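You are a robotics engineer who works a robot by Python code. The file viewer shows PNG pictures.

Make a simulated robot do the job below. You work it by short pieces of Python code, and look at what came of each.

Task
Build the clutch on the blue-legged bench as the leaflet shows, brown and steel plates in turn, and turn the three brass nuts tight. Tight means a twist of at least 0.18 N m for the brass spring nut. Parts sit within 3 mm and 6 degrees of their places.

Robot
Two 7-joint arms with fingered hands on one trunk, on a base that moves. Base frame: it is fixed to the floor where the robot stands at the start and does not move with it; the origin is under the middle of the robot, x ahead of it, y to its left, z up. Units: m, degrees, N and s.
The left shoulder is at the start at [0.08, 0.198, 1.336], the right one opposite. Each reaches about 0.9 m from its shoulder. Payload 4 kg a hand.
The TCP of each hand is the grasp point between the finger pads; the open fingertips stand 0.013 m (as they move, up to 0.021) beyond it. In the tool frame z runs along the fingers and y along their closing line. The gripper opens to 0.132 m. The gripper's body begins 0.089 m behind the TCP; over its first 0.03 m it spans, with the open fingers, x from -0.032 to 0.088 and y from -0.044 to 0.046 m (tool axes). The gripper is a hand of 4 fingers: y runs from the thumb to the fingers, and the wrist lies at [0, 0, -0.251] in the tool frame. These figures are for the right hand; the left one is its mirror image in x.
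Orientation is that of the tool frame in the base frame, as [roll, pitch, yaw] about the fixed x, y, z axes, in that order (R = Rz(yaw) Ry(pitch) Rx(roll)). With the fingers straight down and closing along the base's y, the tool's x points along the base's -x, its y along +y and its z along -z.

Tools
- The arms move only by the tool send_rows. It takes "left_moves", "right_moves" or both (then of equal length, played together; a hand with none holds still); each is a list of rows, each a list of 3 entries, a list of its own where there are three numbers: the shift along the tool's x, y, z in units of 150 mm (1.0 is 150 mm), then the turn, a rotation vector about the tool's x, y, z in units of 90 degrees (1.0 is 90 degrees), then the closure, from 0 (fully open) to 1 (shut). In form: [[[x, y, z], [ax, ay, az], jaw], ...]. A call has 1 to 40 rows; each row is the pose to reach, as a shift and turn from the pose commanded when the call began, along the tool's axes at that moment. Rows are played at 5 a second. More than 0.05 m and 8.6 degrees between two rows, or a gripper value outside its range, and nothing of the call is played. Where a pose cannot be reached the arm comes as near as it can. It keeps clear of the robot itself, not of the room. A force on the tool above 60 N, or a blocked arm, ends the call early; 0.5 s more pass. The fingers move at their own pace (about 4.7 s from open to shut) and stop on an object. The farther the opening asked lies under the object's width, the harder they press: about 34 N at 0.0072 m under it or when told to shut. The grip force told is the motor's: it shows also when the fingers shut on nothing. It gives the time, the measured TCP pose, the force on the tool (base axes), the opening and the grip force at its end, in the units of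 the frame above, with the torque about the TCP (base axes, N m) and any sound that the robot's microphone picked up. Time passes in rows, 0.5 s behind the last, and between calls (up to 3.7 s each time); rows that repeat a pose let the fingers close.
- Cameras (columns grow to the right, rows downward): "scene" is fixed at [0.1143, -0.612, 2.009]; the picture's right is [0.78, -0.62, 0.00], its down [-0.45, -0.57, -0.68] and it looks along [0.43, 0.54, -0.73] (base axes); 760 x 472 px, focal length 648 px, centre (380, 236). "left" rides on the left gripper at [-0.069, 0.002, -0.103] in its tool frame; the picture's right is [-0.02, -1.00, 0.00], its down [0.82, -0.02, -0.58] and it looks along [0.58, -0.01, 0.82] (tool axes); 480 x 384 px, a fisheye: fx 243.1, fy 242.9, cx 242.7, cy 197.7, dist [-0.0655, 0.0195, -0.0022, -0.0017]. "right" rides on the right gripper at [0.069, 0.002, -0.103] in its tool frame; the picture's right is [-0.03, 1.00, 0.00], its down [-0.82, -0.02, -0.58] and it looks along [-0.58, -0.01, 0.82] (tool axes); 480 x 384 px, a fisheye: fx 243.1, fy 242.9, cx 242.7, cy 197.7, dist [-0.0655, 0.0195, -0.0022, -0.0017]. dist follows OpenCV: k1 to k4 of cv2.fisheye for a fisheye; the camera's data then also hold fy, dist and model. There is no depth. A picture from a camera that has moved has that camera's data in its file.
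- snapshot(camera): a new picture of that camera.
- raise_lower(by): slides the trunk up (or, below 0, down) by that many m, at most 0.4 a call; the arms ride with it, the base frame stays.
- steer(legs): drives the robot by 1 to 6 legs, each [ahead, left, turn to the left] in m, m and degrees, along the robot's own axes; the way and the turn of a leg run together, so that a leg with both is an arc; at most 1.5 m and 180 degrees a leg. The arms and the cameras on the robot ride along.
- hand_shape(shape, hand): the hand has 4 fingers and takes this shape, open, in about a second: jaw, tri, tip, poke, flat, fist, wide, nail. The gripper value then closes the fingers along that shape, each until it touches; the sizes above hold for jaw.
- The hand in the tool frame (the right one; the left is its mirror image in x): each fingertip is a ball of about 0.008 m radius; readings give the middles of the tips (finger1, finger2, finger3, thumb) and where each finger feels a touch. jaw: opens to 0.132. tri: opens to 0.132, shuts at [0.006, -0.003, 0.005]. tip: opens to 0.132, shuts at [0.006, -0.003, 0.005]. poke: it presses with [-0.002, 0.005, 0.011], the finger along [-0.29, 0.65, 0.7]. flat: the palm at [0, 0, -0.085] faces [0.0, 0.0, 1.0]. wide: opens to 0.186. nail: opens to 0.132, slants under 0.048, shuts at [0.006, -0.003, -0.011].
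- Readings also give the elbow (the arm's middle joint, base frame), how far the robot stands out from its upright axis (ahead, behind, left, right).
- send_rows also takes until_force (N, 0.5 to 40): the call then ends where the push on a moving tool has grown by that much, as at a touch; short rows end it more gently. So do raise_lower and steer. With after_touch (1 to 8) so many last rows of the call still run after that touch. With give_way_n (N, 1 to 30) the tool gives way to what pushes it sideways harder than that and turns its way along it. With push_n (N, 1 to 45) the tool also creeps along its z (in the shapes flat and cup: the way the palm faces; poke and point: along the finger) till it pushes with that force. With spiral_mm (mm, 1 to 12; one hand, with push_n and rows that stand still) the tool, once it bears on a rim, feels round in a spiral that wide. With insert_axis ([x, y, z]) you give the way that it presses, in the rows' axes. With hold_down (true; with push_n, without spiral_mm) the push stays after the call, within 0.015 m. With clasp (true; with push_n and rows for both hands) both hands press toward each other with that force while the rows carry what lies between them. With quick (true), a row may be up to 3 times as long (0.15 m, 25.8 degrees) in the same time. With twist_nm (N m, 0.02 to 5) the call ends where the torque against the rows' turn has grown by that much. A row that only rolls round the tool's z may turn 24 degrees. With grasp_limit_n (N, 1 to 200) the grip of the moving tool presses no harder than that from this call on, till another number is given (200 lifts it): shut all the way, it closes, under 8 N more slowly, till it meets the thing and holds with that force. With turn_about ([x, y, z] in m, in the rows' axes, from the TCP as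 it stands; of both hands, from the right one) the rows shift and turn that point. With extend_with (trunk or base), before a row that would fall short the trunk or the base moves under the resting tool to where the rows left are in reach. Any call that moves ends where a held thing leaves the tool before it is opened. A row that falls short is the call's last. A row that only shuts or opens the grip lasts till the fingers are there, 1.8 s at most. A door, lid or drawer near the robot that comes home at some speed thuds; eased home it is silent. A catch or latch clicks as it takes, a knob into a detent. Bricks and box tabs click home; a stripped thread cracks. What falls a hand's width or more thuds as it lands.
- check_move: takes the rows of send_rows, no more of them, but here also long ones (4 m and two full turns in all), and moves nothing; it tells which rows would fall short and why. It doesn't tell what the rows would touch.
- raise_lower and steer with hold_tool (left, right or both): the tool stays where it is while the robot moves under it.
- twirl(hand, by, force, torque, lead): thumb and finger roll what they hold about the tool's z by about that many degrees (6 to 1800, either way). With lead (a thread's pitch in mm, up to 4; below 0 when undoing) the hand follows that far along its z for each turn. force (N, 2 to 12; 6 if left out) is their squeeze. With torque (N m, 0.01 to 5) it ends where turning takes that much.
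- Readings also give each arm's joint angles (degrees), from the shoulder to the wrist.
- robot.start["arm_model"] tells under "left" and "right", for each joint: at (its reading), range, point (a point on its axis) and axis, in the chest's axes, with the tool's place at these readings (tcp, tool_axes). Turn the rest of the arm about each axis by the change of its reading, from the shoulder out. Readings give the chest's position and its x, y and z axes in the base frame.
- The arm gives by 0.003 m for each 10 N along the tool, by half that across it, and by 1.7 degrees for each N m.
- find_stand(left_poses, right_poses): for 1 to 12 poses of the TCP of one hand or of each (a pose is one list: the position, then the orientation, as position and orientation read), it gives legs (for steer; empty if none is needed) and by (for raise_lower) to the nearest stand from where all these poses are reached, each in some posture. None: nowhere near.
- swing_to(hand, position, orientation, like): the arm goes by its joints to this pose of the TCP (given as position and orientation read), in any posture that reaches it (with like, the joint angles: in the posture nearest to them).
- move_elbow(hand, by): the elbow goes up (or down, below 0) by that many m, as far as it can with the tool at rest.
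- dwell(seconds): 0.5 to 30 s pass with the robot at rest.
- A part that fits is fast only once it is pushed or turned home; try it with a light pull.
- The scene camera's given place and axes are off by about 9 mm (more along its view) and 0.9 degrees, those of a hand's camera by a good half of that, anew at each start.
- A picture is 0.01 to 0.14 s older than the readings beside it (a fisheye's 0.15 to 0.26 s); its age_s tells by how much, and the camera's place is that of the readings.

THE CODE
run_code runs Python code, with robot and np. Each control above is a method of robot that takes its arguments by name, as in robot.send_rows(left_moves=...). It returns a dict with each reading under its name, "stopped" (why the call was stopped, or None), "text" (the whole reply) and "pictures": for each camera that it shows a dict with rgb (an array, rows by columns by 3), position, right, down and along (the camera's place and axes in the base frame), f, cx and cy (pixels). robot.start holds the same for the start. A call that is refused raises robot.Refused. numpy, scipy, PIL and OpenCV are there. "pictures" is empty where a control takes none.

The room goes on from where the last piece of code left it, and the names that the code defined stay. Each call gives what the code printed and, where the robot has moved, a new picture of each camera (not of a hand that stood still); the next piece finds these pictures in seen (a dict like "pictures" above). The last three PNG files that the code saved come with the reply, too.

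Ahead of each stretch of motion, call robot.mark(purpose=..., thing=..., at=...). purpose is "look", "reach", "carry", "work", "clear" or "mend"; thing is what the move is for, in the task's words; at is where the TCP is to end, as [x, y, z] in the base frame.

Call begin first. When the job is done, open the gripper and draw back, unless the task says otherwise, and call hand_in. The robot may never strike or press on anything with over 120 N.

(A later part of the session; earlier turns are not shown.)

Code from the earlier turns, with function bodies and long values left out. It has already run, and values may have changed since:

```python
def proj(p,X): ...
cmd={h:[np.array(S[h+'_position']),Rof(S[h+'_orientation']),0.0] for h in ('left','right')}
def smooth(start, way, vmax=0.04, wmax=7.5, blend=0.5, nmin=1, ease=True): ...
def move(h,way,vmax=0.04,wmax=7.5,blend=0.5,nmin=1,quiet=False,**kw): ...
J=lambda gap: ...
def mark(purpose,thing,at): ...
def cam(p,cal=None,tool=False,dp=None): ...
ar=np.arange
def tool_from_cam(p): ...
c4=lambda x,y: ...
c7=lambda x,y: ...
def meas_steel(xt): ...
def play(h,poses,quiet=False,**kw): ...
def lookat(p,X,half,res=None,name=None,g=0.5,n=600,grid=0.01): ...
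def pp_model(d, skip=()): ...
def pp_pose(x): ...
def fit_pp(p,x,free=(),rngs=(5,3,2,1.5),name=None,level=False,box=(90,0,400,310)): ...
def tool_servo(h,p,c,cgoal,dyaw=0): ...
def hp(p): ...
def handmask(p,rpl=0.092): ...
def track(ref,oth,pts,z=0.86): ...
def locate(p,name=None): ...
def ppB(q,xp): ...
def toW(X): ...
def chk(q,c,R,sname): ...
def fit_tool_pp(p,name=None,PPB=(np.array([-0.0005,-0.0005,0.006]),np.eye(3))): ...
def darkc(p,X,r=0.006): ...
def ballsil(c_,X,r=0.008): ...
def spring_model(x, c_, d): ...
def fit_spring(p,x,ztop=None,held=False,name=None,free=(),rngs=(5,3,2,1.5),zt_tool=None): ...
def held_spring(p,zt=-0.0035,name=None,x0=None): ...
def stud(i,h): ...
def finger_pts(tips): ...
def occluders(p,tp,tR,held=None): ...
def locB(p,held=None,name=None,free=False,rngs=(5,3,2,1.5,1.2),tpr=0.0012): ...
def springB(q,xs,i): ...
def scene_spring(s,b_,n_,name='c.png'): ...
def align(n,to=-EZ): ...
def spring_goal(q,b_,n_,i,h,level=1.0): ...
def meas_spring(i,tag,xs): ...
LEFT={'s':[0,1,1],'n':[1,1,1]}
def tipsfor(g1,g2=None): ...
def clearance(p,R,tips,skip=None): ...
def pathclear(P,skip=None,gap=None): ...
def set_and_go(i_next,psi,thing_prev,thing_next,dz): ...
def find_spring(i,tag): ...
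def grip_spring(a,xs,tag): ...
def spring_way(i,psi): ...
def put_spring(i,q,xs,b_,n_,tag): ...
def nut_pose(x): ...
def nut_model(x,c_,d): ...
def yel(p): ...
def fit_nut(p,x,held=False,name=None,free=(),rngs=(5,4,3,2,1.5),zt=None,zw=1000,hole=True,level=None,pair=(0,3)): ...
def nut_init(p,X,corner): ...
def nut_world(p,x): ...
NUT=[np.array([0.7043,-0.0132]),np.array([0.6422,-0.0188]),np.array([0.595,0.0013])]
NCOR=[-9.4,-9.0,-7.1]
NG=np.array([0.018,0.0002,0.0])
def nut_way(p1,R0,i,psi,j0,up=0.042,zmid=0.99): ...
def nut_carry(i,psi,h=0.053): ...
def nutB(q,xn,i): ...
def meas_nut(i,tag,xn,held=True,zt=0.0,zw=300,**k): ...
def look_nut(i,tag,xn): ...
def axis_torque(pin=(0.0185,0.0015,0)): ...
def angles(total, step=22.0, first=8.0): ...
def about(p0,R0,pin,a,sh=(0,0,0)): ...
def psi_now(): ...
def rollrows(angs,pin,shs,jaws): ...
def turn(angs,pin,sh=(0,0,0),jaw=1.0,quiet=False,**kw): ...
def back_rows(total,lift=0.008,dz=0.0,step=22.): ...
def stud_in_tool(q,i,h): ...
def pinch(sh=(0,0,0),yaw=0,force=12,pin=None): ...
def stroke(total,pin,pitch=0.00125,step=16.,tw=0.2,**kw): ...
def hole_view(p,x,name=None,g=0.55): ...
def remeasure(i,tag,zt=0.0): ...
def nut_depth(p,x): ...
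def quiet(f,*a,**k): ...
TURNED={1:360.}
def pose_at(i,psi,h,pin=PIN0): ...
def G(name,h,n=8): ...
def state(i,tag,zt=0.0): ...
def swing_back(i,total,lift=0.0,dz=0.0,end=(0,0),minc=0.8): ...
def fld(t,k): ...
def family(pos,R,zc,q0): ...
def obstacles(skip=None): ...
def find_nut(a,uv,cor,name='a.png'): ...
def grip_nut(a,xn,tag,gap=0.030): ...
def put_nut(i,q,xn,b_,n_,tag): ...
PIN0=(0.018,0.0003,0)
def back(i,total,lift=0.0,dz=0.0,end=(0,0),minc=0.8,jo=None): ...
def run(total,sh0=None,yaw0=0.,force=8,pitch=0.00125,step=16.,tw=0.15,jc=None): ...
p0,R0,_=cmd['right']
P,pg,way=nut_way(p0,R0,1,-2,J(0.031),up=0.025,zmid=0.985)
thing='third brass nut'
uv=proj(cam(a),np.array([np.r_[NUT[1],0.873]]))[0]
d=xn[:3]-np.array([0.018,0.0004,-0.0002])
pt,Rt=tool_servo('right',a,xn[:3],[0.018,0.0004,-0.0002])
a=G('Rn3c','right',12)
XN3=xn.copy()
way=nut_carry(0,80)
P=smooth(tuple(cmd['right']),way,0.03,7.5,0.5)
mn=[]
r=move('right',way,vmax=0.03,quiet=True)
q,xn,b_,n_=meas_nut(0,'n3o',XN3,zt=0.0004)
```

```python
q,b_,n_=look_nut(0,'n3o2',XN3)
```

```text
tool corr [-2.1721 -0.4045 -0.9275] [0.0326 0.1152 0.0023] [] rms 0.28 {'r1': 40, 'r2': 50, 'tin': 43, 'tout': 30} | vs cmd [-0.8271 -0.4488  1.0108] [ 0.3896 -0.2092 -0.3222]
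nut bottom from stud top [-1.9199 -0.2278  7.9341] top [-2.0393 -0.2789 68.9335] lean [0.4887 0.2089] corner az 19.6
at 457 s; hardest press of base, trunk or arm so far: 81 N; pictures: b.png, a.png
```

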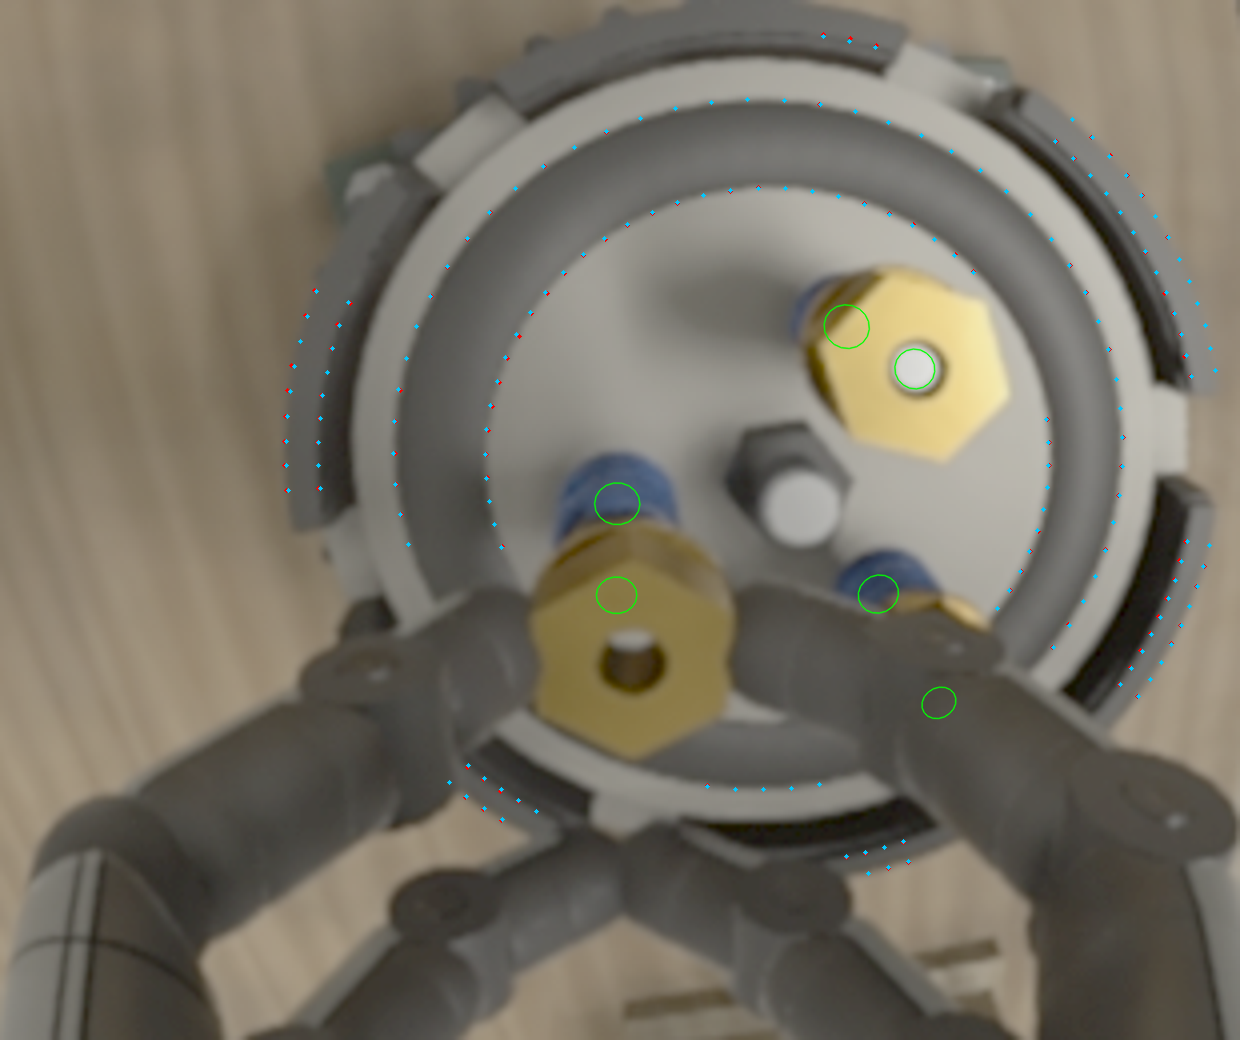

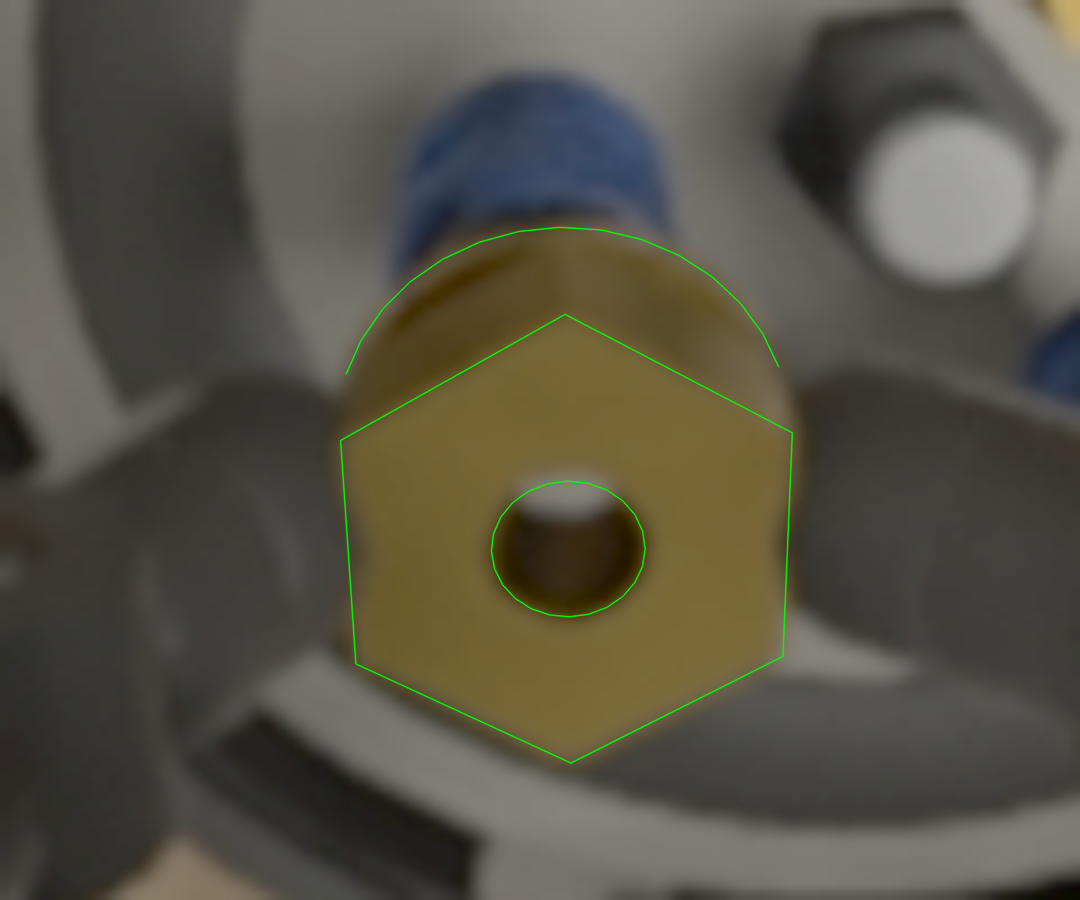

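```python
q,b_,n_=put_nut(0,q,XN3,b_,n_,'n3p')
print(psi_now(), cmd['right'][0], stud_in_tool(q,0,0.047)*1e3)
```

```text
tool corr [-0.6383  0.9151 -0.1592] [0.0766 0.0722 0.0017] [] rms 0.30 {'r1': 38, 'r2': 51, 'tin': 42, 'tout': 29} | vs cmd [0.1653 1.3018 2.0495] [ 0.1387 -0.0011 -0.4497]
nut bottom from stud top [0.6538 1.7734 3.1287] top [ 0.6368  1.8152 64.1286] lean [ 0.0697 -0.1712] corner az 19.5
time_s: 459.3
right_position: [0.7155, 0.195, 0.9746]
right_orientation: [180.0, 0.0, -107.4]
right_ft_force: [0.0, 0.6, 0.2]
right_ft_torque: [-0.02, -0.01, -0.03]
right_finger_gap: 0.0126
right_gripper_force: 10.2
right_fingertips: [[0.018, 0.018, 0.0046], [-0.0182, 0.0043, 0.0047], [-0.0183, -0.0072, 0.004], [0.0181, -0.0156, 0.0042]]
right_touch: [[0.018, 0.0118, 0.0049], -, -, [0.0184, -0.0102, 0.0059]]
right_joint angles: [-16.5, 35.6, 39.4, 32.8, 52.4, -137.9, -81.6]
right joints allow a turn about the tool's z of: [260.0, -100.0]
chest position: [0.0949, 0.0992, 1.3143]
hardest press of base, trunk or arm so far: 81 N
stops so far: 2
stopped None err mm [0.0121 1.4807 0.9156] deg [ 0.0726 -0.2556 -0.1485]
tool corr [-1.172  -0.754  -0.1887] [0.0773 0.0755 0.0017] [] rms 0.31 {'r1': 38, 'r2': 48, 'tin': 40, 'tout': 23} | vs cmd [0.5858 0.809  2.847 ] [ 0.1292 -0.0339 -0.469 ]
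nut bottom from stud top [ 0.5009 -0.4614 -5.6993] top [ 0.4757 -0.4183 55.3006] lean [ 0.1032 -0.1765] corner az 19.5
79.99880736362297 [0.7155 0.1935 0.9737] [17.6268  1.7149  8.742 ]
at 459 s; hardest press of base, trunk or arm so far: 81 N; pictures: scene, right, b.png, a.png
```

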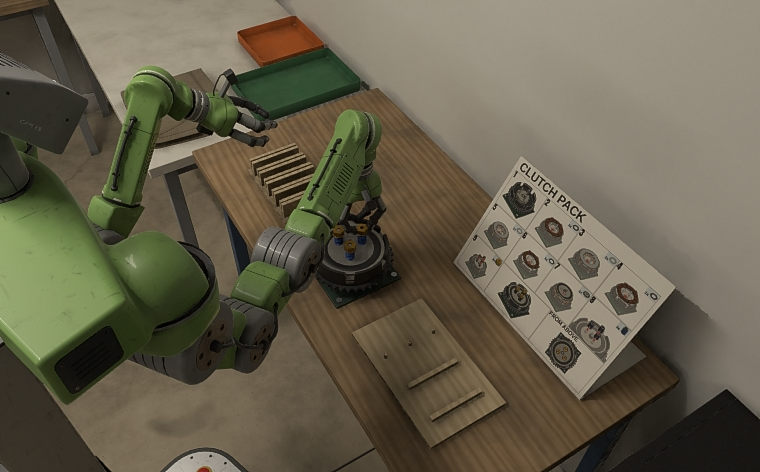

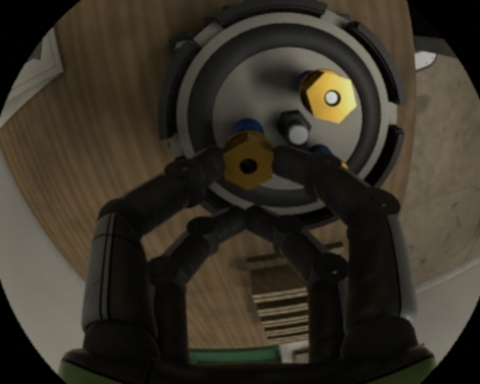

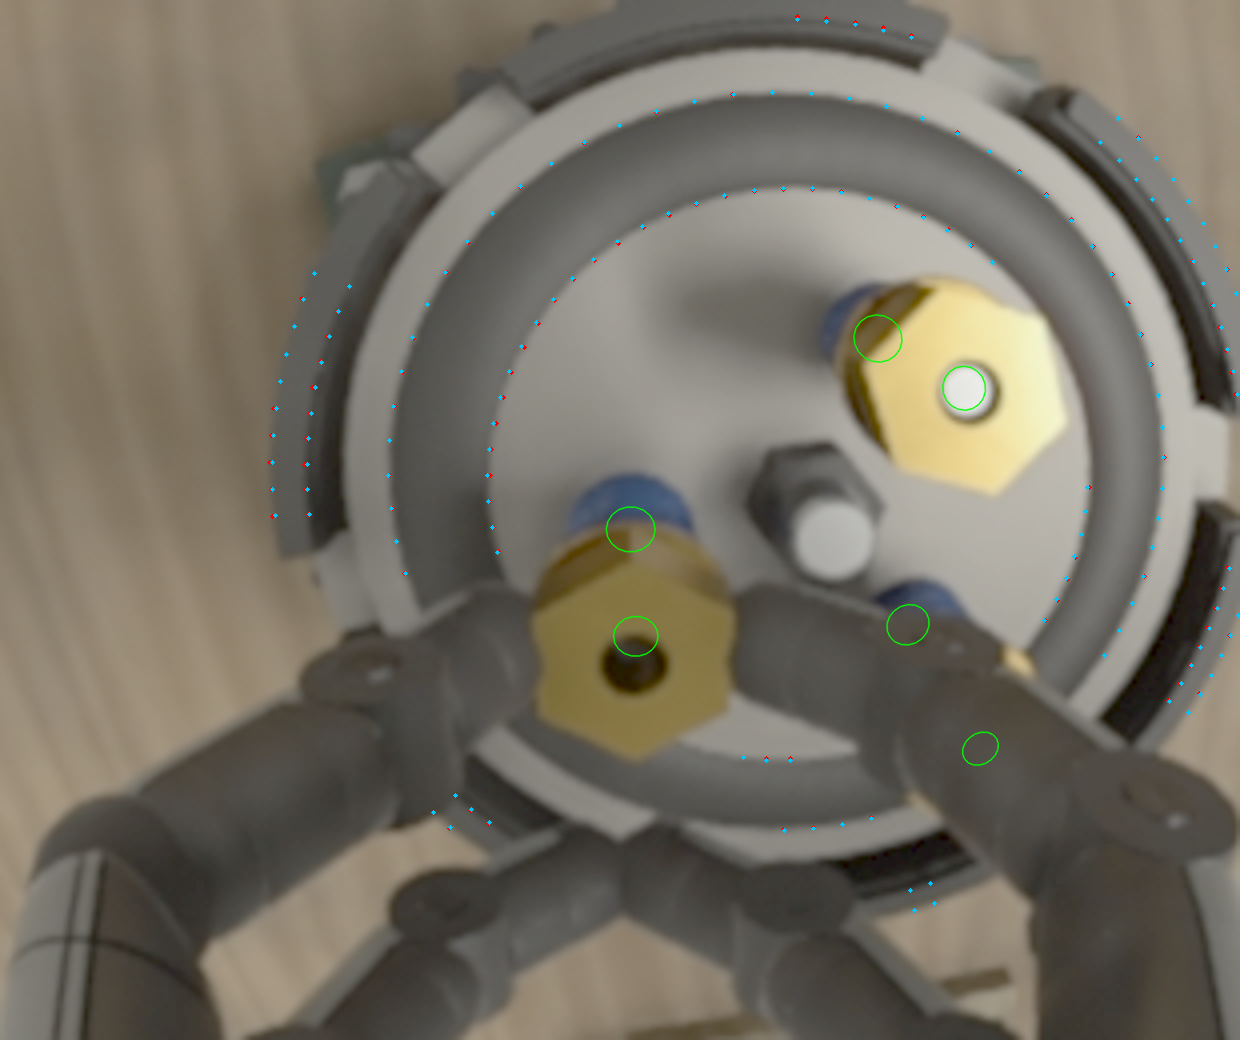

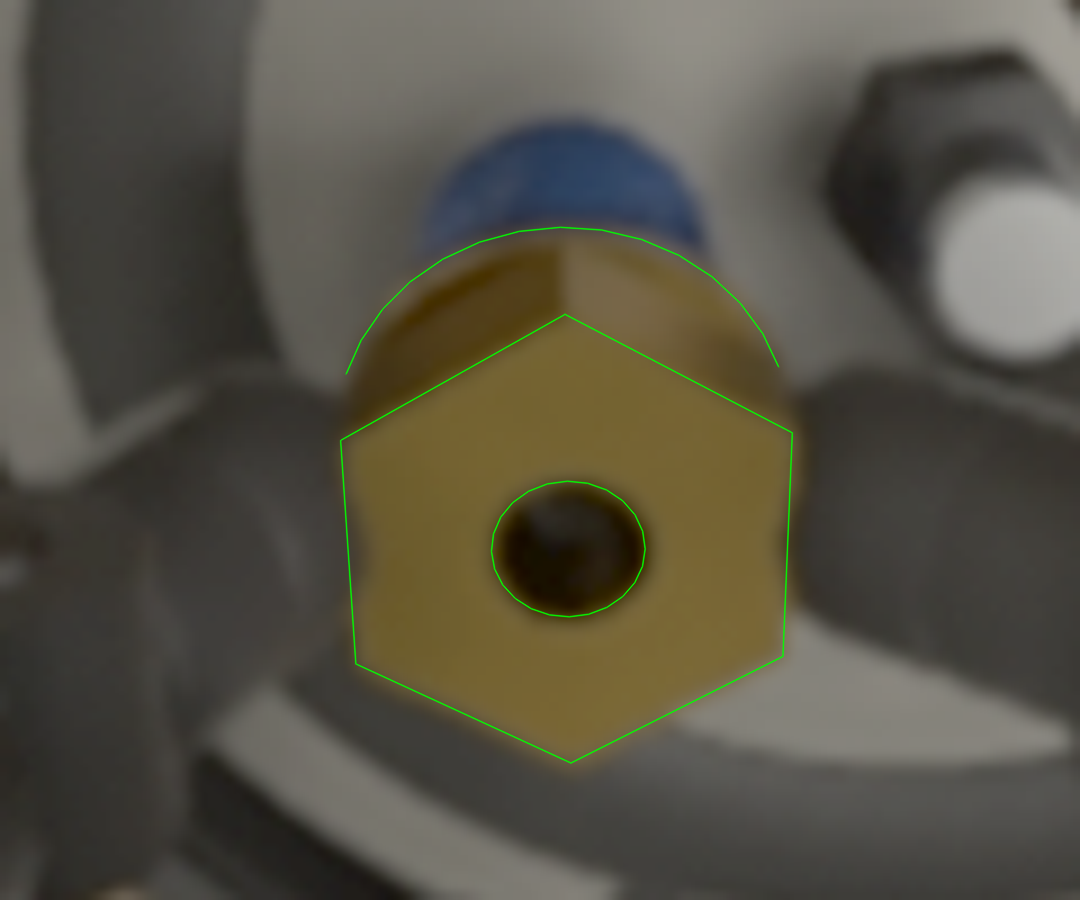

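```python
mark('work',thing,pose_at(0,-40,0.054)[0])
PIN3=(0.018,0.0009,0)
r=turn(angles(120,8.4,4),PIN3,quiet=True,push_n=3,twist_nm=0.2); TURNED[0]=120.
print(r['right_position'],r.get('right_touch'))
q,b_,n_=look_nut(0,'n3s1',XN3); print(stud_in_tool(q,0,0.047)*1e3)
```

```text
t 462.9 stopped None F [0.9, 0.3, 3.4] axis torque 0.006 psi -40.3 grip 9.8 []
[0.7207, 0.1641, 0.9751] [[0.0177, 0.013, 0.0046], None, None, [0.018, -0.01, 0.005]]
tool corr [-0.925  -0.6095 -1.5236] [-0.0451  0.0612  0.004 ] [] rms 0.28 {'r1': 42, 'r2': 37, 'tin': 36, 'tout': 33} | vs cmd [-0.4486 -1.0204 -0.7233] [-0.0774  0.0824 -0.1489]
nut bottom from stud top [-0.03   -0.9874 -7.8374] top [ 0.1214 -0.8994 53.1615] lean [-0.6198 -0.3602] corner az 19.5
[18.618   1.8491  6.5987]
at 463 s; hardest press of base, trunk or arm so far: 81 N; pictures: scene, right, b.png, a.png
```

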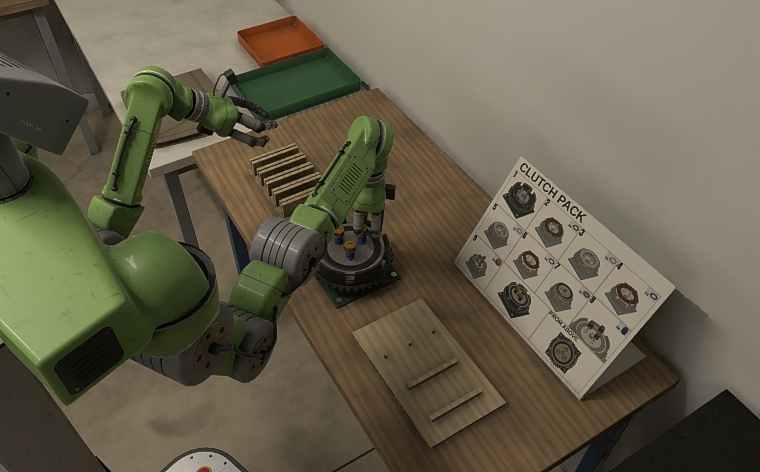

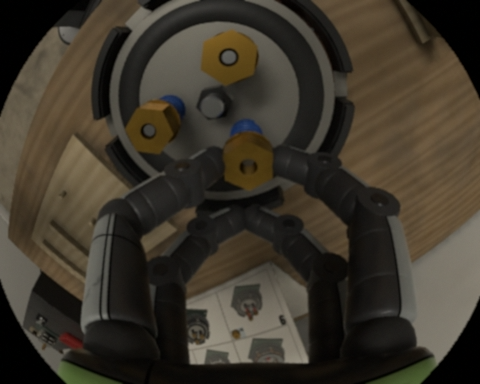

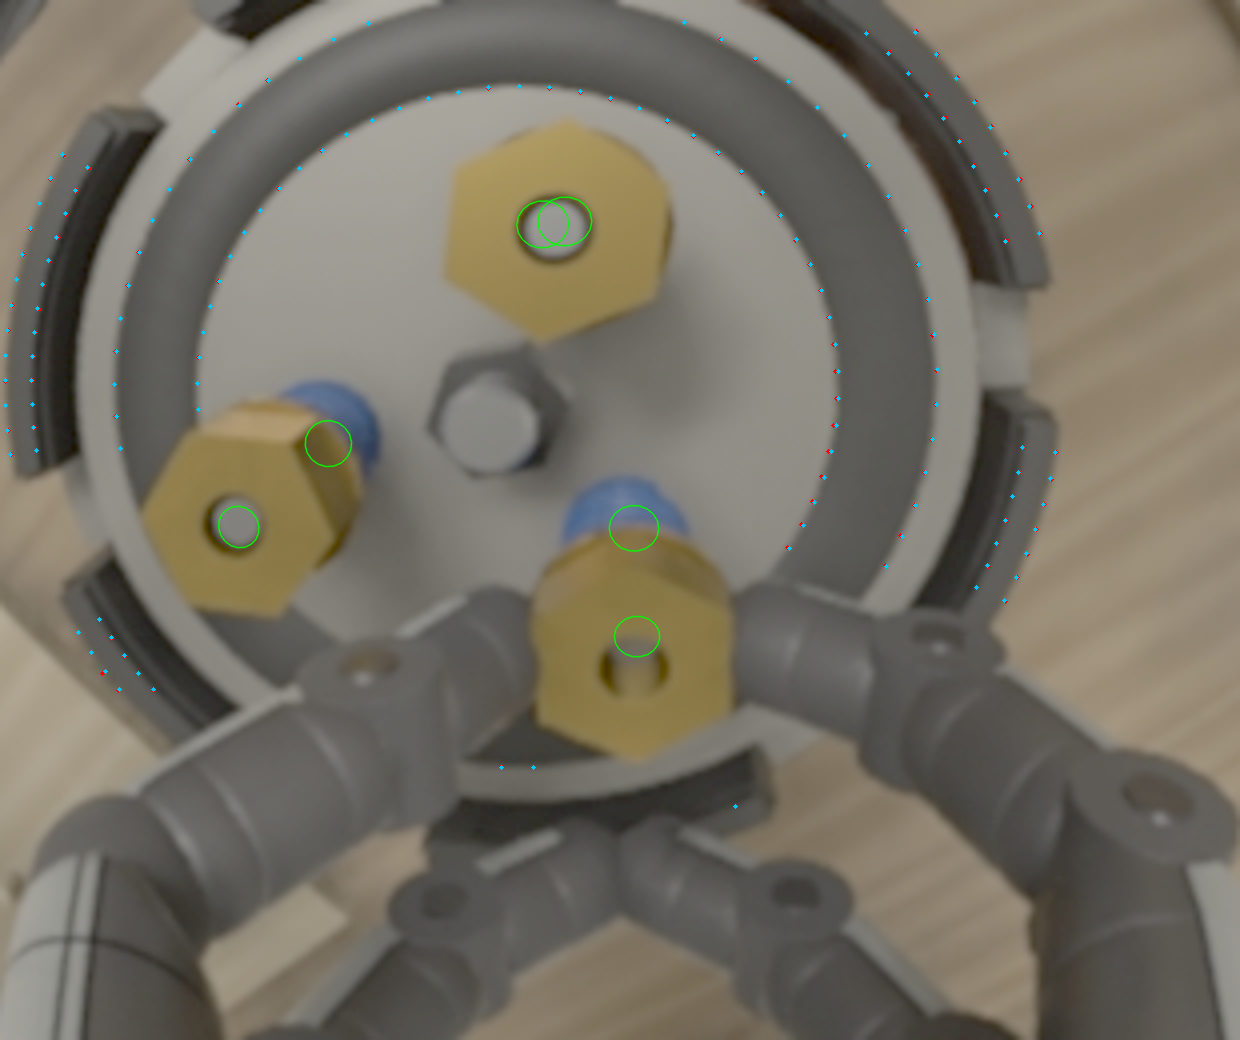

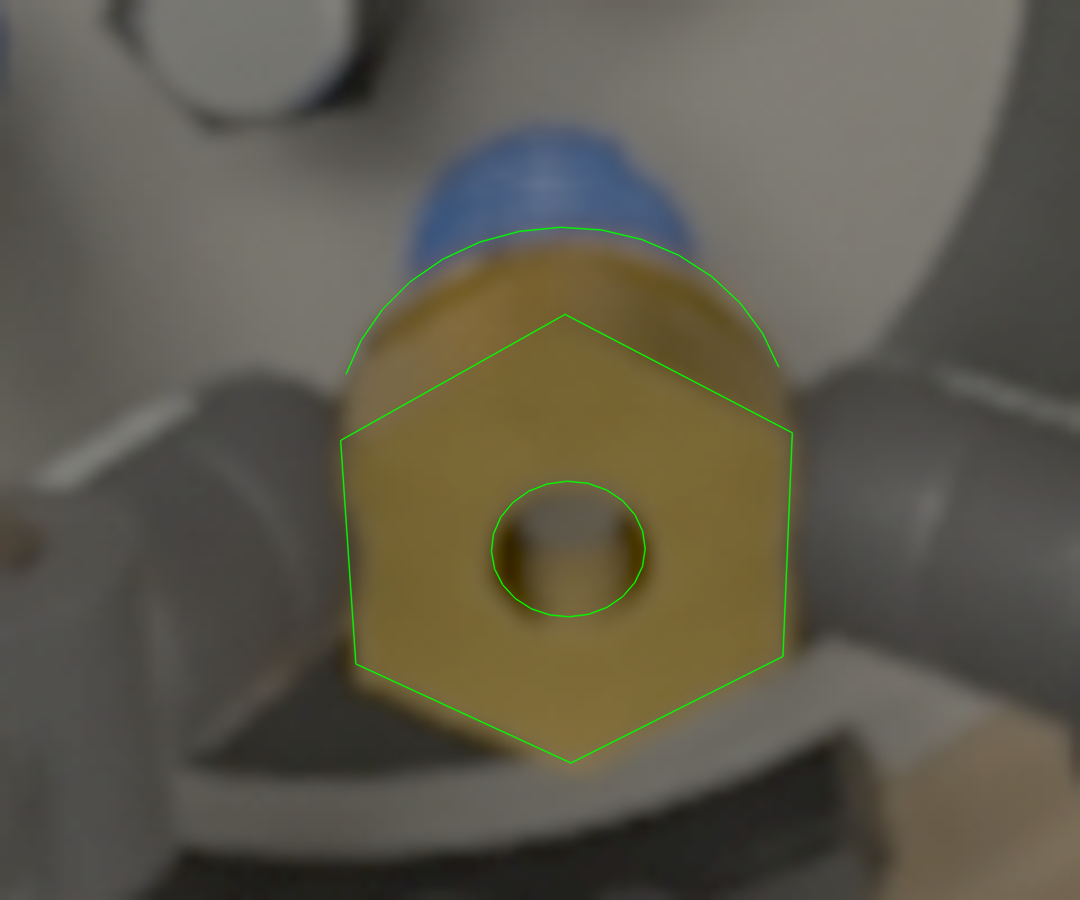

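```python
def backclear(i,total,lift,jo,dz=0):
    p0,R0,_=cmd['right']; a=-np.r_[angles(total-2,22,9.),total]; z=a/a[-1]*dz
    if lift:
        a=np.r_[0,a]; z=np.r_[0,z]; w=np.ones(len(a)); w[0]=0.7; w[-2:]=[0.5,0]; z=z-lift*w
    a=np.r_[0,a]; z=np.r_[0,z]; t=np.linspace(0,len(a)-1,60); f=lambda v:np.interp(t,ar(len(a)),v)
    return pathclear([(*about(p0,R0,PIN0,aa,(0,0,zz)),jo) for aa,zz in zip(f(a),f(z))],['stud%d'%i,'sp%d'%i,'nut%d'%i])
for g in (0.029,0.031,0.033):
    print(g,[backclear(0,120,l,J(g)) for l in (0,0.004,0.006,0.008)])
r=back(0,120,lift=0.005,end=(0,0.0008),jo=J(0.031),minc=2.0)
q,xn,ax=state(0,'n0_120'); print(psi_now())
```

```text
0.029 [(np.float64(2.2), 'nut1'), (np.float64(4.8), 'nut2'), (np.float64(4.8), 'nut2'), (np.float64(4.8), 'nut2')]
0.031 [(np.float64(1.6), 'nut1'), (np.float64(4.4), 'nut2'), (np.float64(4.4), 'nut2'), (np.float64(4.4), 'nut2')]
0.033 [(np.float64(1.1), 'nut1'), (np.float64(4.0), 'nut2'), (np.float64(4.0), 'nut2'), (np.float64(4.0), 'nut2')]
n0_120 depth 5.7 axis [17.3933  0.7559  4.9106] nut [17.6217  0.8388 -2.1516] top by ray 53.6 yaw 1.6
79.75037516190694
at 466 s; hardest press of base, trunk or arm so far: 81 N; pictures: scene, right, a.png, b.png
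```

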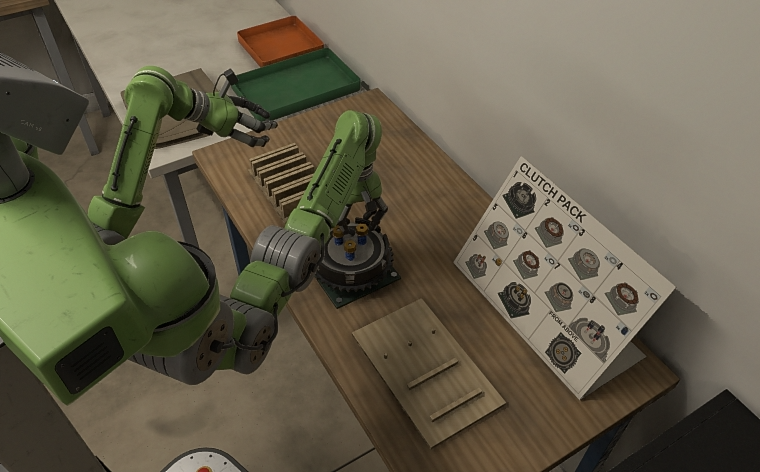

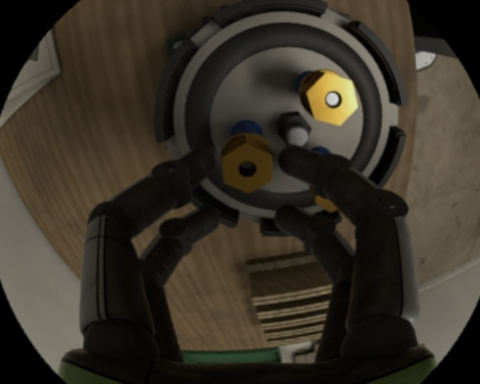

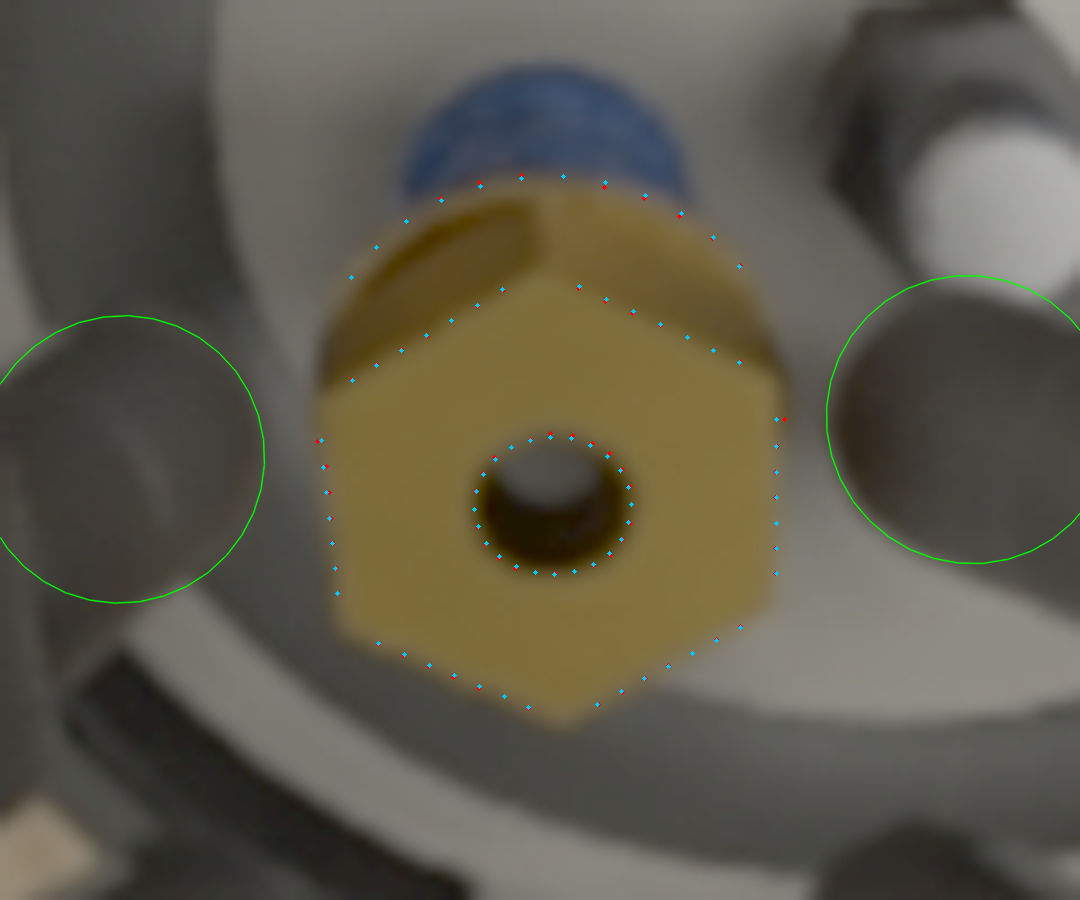

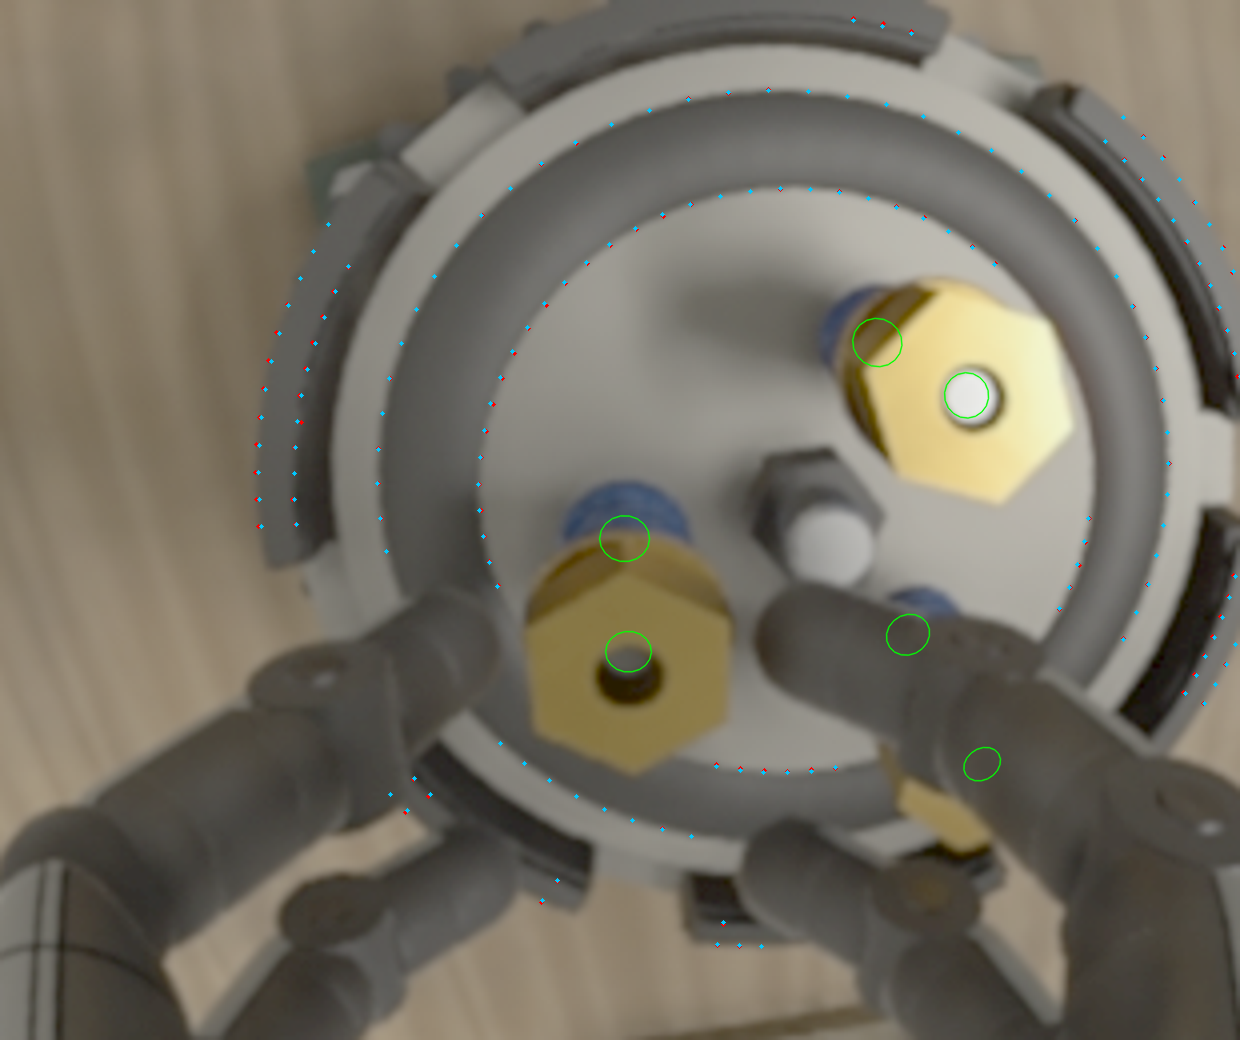

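```python
def cycle0(n,dz,step=16.,tw=0.15,gap=0.031,lift=0.005):
    global q,xn,ax,r
    for k in range(n):
        ps=psi_now(); r=run(120,step=step,tw=tw); TURNED[0]+=ps-psi_now()
        t=r.get('right_touch')
        if r['stopped'] or axis_torque(PIN0)>0.1 or not t or t[1] or t[2]: print('halt',t); return False
        back(0,120,lift=lift,dz=dz,jo=J(gap),minc=2.0)
        q,xn,ax=state(0,'n0_%d'%round(TURNED[0]))
        off=np.hypot(ax[0]-PIN0[0],xn[1]-PIN0[1])
        if off>0.002 or abs(np.degrees(xn[5]))>8: print('check',off); return False
    return True
cycle0(4,-0.00042); print(TURNED,psi_now())
```

```text
t 469.3 stopped None F [-1.4, 0.5, 0.2] axis torque -0.003 psi -40.3 grip 8.0 []
n0_240 depth 5.9 axis [18.6169  1.3112  5.8036] nut [18.9765  1.3323 -1.1213] top by ray 53.2 yaw 2.9
t 475.9 stopped None F [1.3, -1.2, 0.8] axis torque 0.013 psi -40.3 grip 5.9 []
n0_360 depth 5.3 axis [17.754  -0.1741  7.0866] nut [17.3246 -0.0342  1.1028] top by ray 53.8 yaw 7.0
t 482.1 stopped None F [-0.5, 0.0, -0.4] axis torque -0.007 psi -40.3 grip 8.3 []
n0_480 depth 4.3 axis [18.2218  0.1921  7.2738] nut [18.5382  0.4378  1.2445] top by ray 52.4 yaw 6.7
t 488.9 stopped None F [0.7, -1.9, 2.8] axis torque 0.047 psi -40.3 grip 8.3 []
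n0_600 depth 4.3 axis [17.3199  0.9709  5.7973] nut [17.4292  1.0194  0.4584] top by ray 52.1 yaw 7.0
{1: np.float64(1503.9993992086092), 2: np.float64(1537.198530682085), 0: np.float64(600.001500647628)} 79.75037516190683
at 492 s; hardest press of base, trunk or arm so far: 81 N; pictures: scene, a.png, b.png
```

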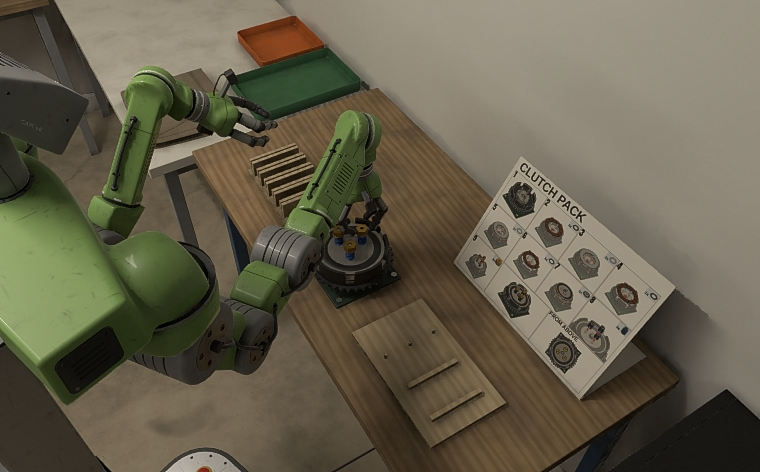

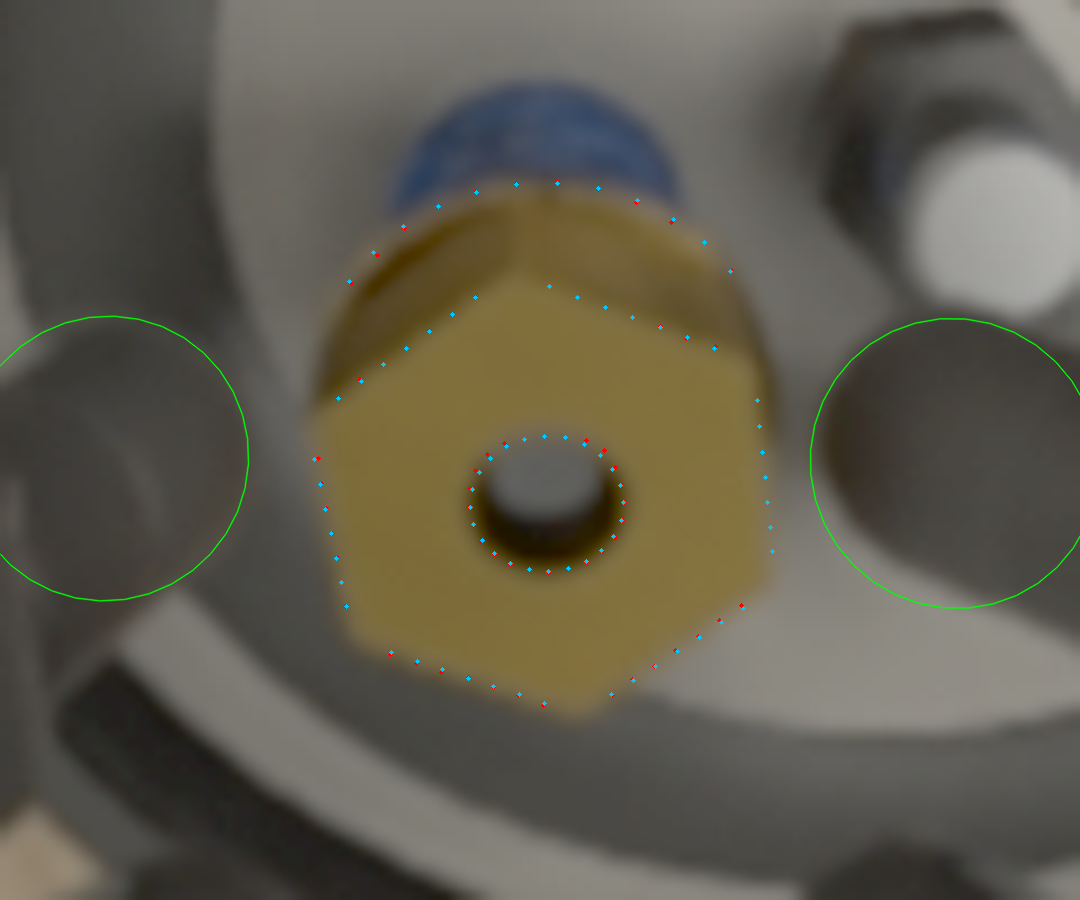

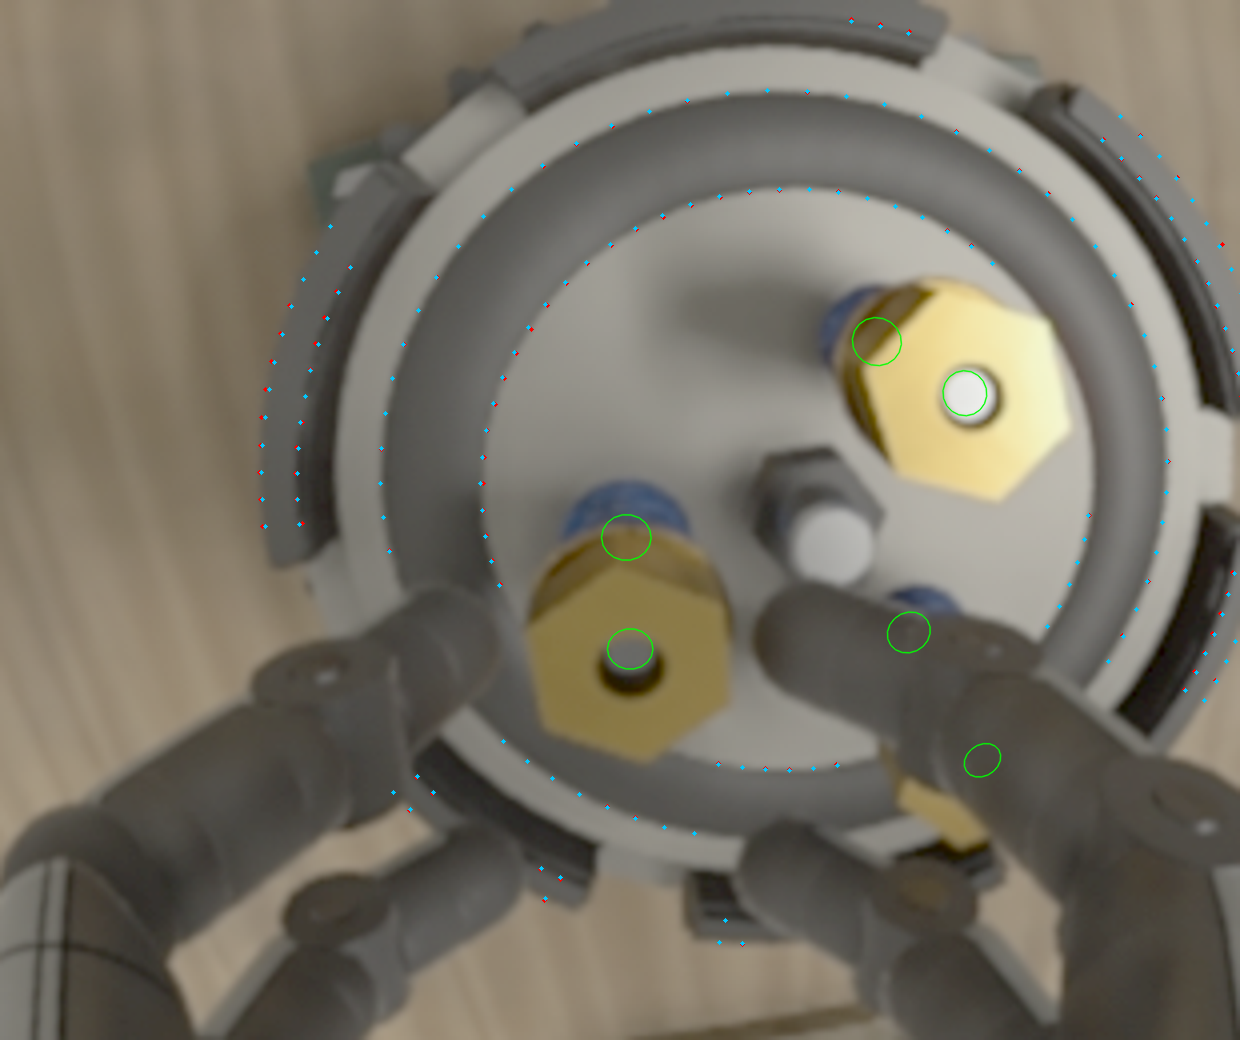

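```python
def cycle0(n,dz,step=16.,tw=0.15,gap=0.031,lift=0.005):
    global q,xn,ax,r
    for k in range(n):
        ps=psi_now(); r=run(120,step=step,tw=tw); TURNED[0]+=ps-psi_now()
        t=r.get('right_touch')
        if r['stopped'] or axis_torque(PIN0)>0.1 or not t or t[1] or t[2]: print('halt',t); return False
        back(0,120,lift=lift,dz=dz,jo=J(gap),minc=2.0)
        q,xn,ax=state(0,'n0_%d'%round(TURNED[0]))
        off=np.hypot(ax[0]-PIN0[0],xn[1]-PIN0[1])
        if off>0.0022 or abs(np.degrees(xn[5]))>11: print('check',off); return False
    return True
cycle0(6,-0.0001); print(TURNED,psi_now())
```

```text
t 495.5 stopped None F [-0.5, -0.1, -0.2] axis torque 0.042 psi -40.3 grip 8.3 []
n0_720 depth 4.1 axis [18.9135  0.9132  7.8526] nut [17.9829  1.1358  2.8163] top by ray 53.9 yaw 8.1
t 501.7 stopped None F [-0.8, -0.9, 1.9] axis torque 0.008 psi -40.3 grip 7.7 []
n0_840 depth 3.1 axis [19.227   0.9204  7.6673] nut [18.4567  0.955   3.0535] top by ray 53.2 yaw 7.9
t 507.9 stopped None F [1.8, -0.1, 1.1] axis torque -0.007 psi -40.3 grip 8.0 []
n0_960 depth 3.0 axis [18.2223  0.7129  5.0641] nut [18.375   0.7513  0.6975] top by ray 51.1 yaw 7.5
t 514.4 stopped None F [0.9, -0.1, -0.1] axis torque 0.011 psi -40.3 grip 7.8 []
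n0_1080 depth 2.7 axis [17.3097  0.3108  5.5399] nut [17.0236  0.3276  1.642 ] top by ray 51.4 yaw 8.8
t 520.8 stopped None F [-0.3, 1.4, 0.4] axis torque 0.023 psi -40.3 grip 8.7 []
n0_1200 depth 2.3 axis [17.8344  2.184   3.7029] nut [17.8788  2.1483  0.27  ] top by ray 50.3 yaw 8.2
t 527.3 stopped None F [3.3, -0.7, 0.3] axis torque 0.026 psi -40.3 grip 6.4 []
n0_1320 depth 1.5 axis [18.3257 -0.4733  3.3922] nut [18.6015 -0.3828  0.2725] top by ray 49.6 yaw 7.6
{1: np.float64(1503.9993992086092), 2: np.float64(1537.198530682085), 0: np.float64(1320.0037516190698)} 79.75037516190663
at 531 s; hardest press of base, trunk or arm so far: 81 N; pictures: scene, a.png, b.png
```

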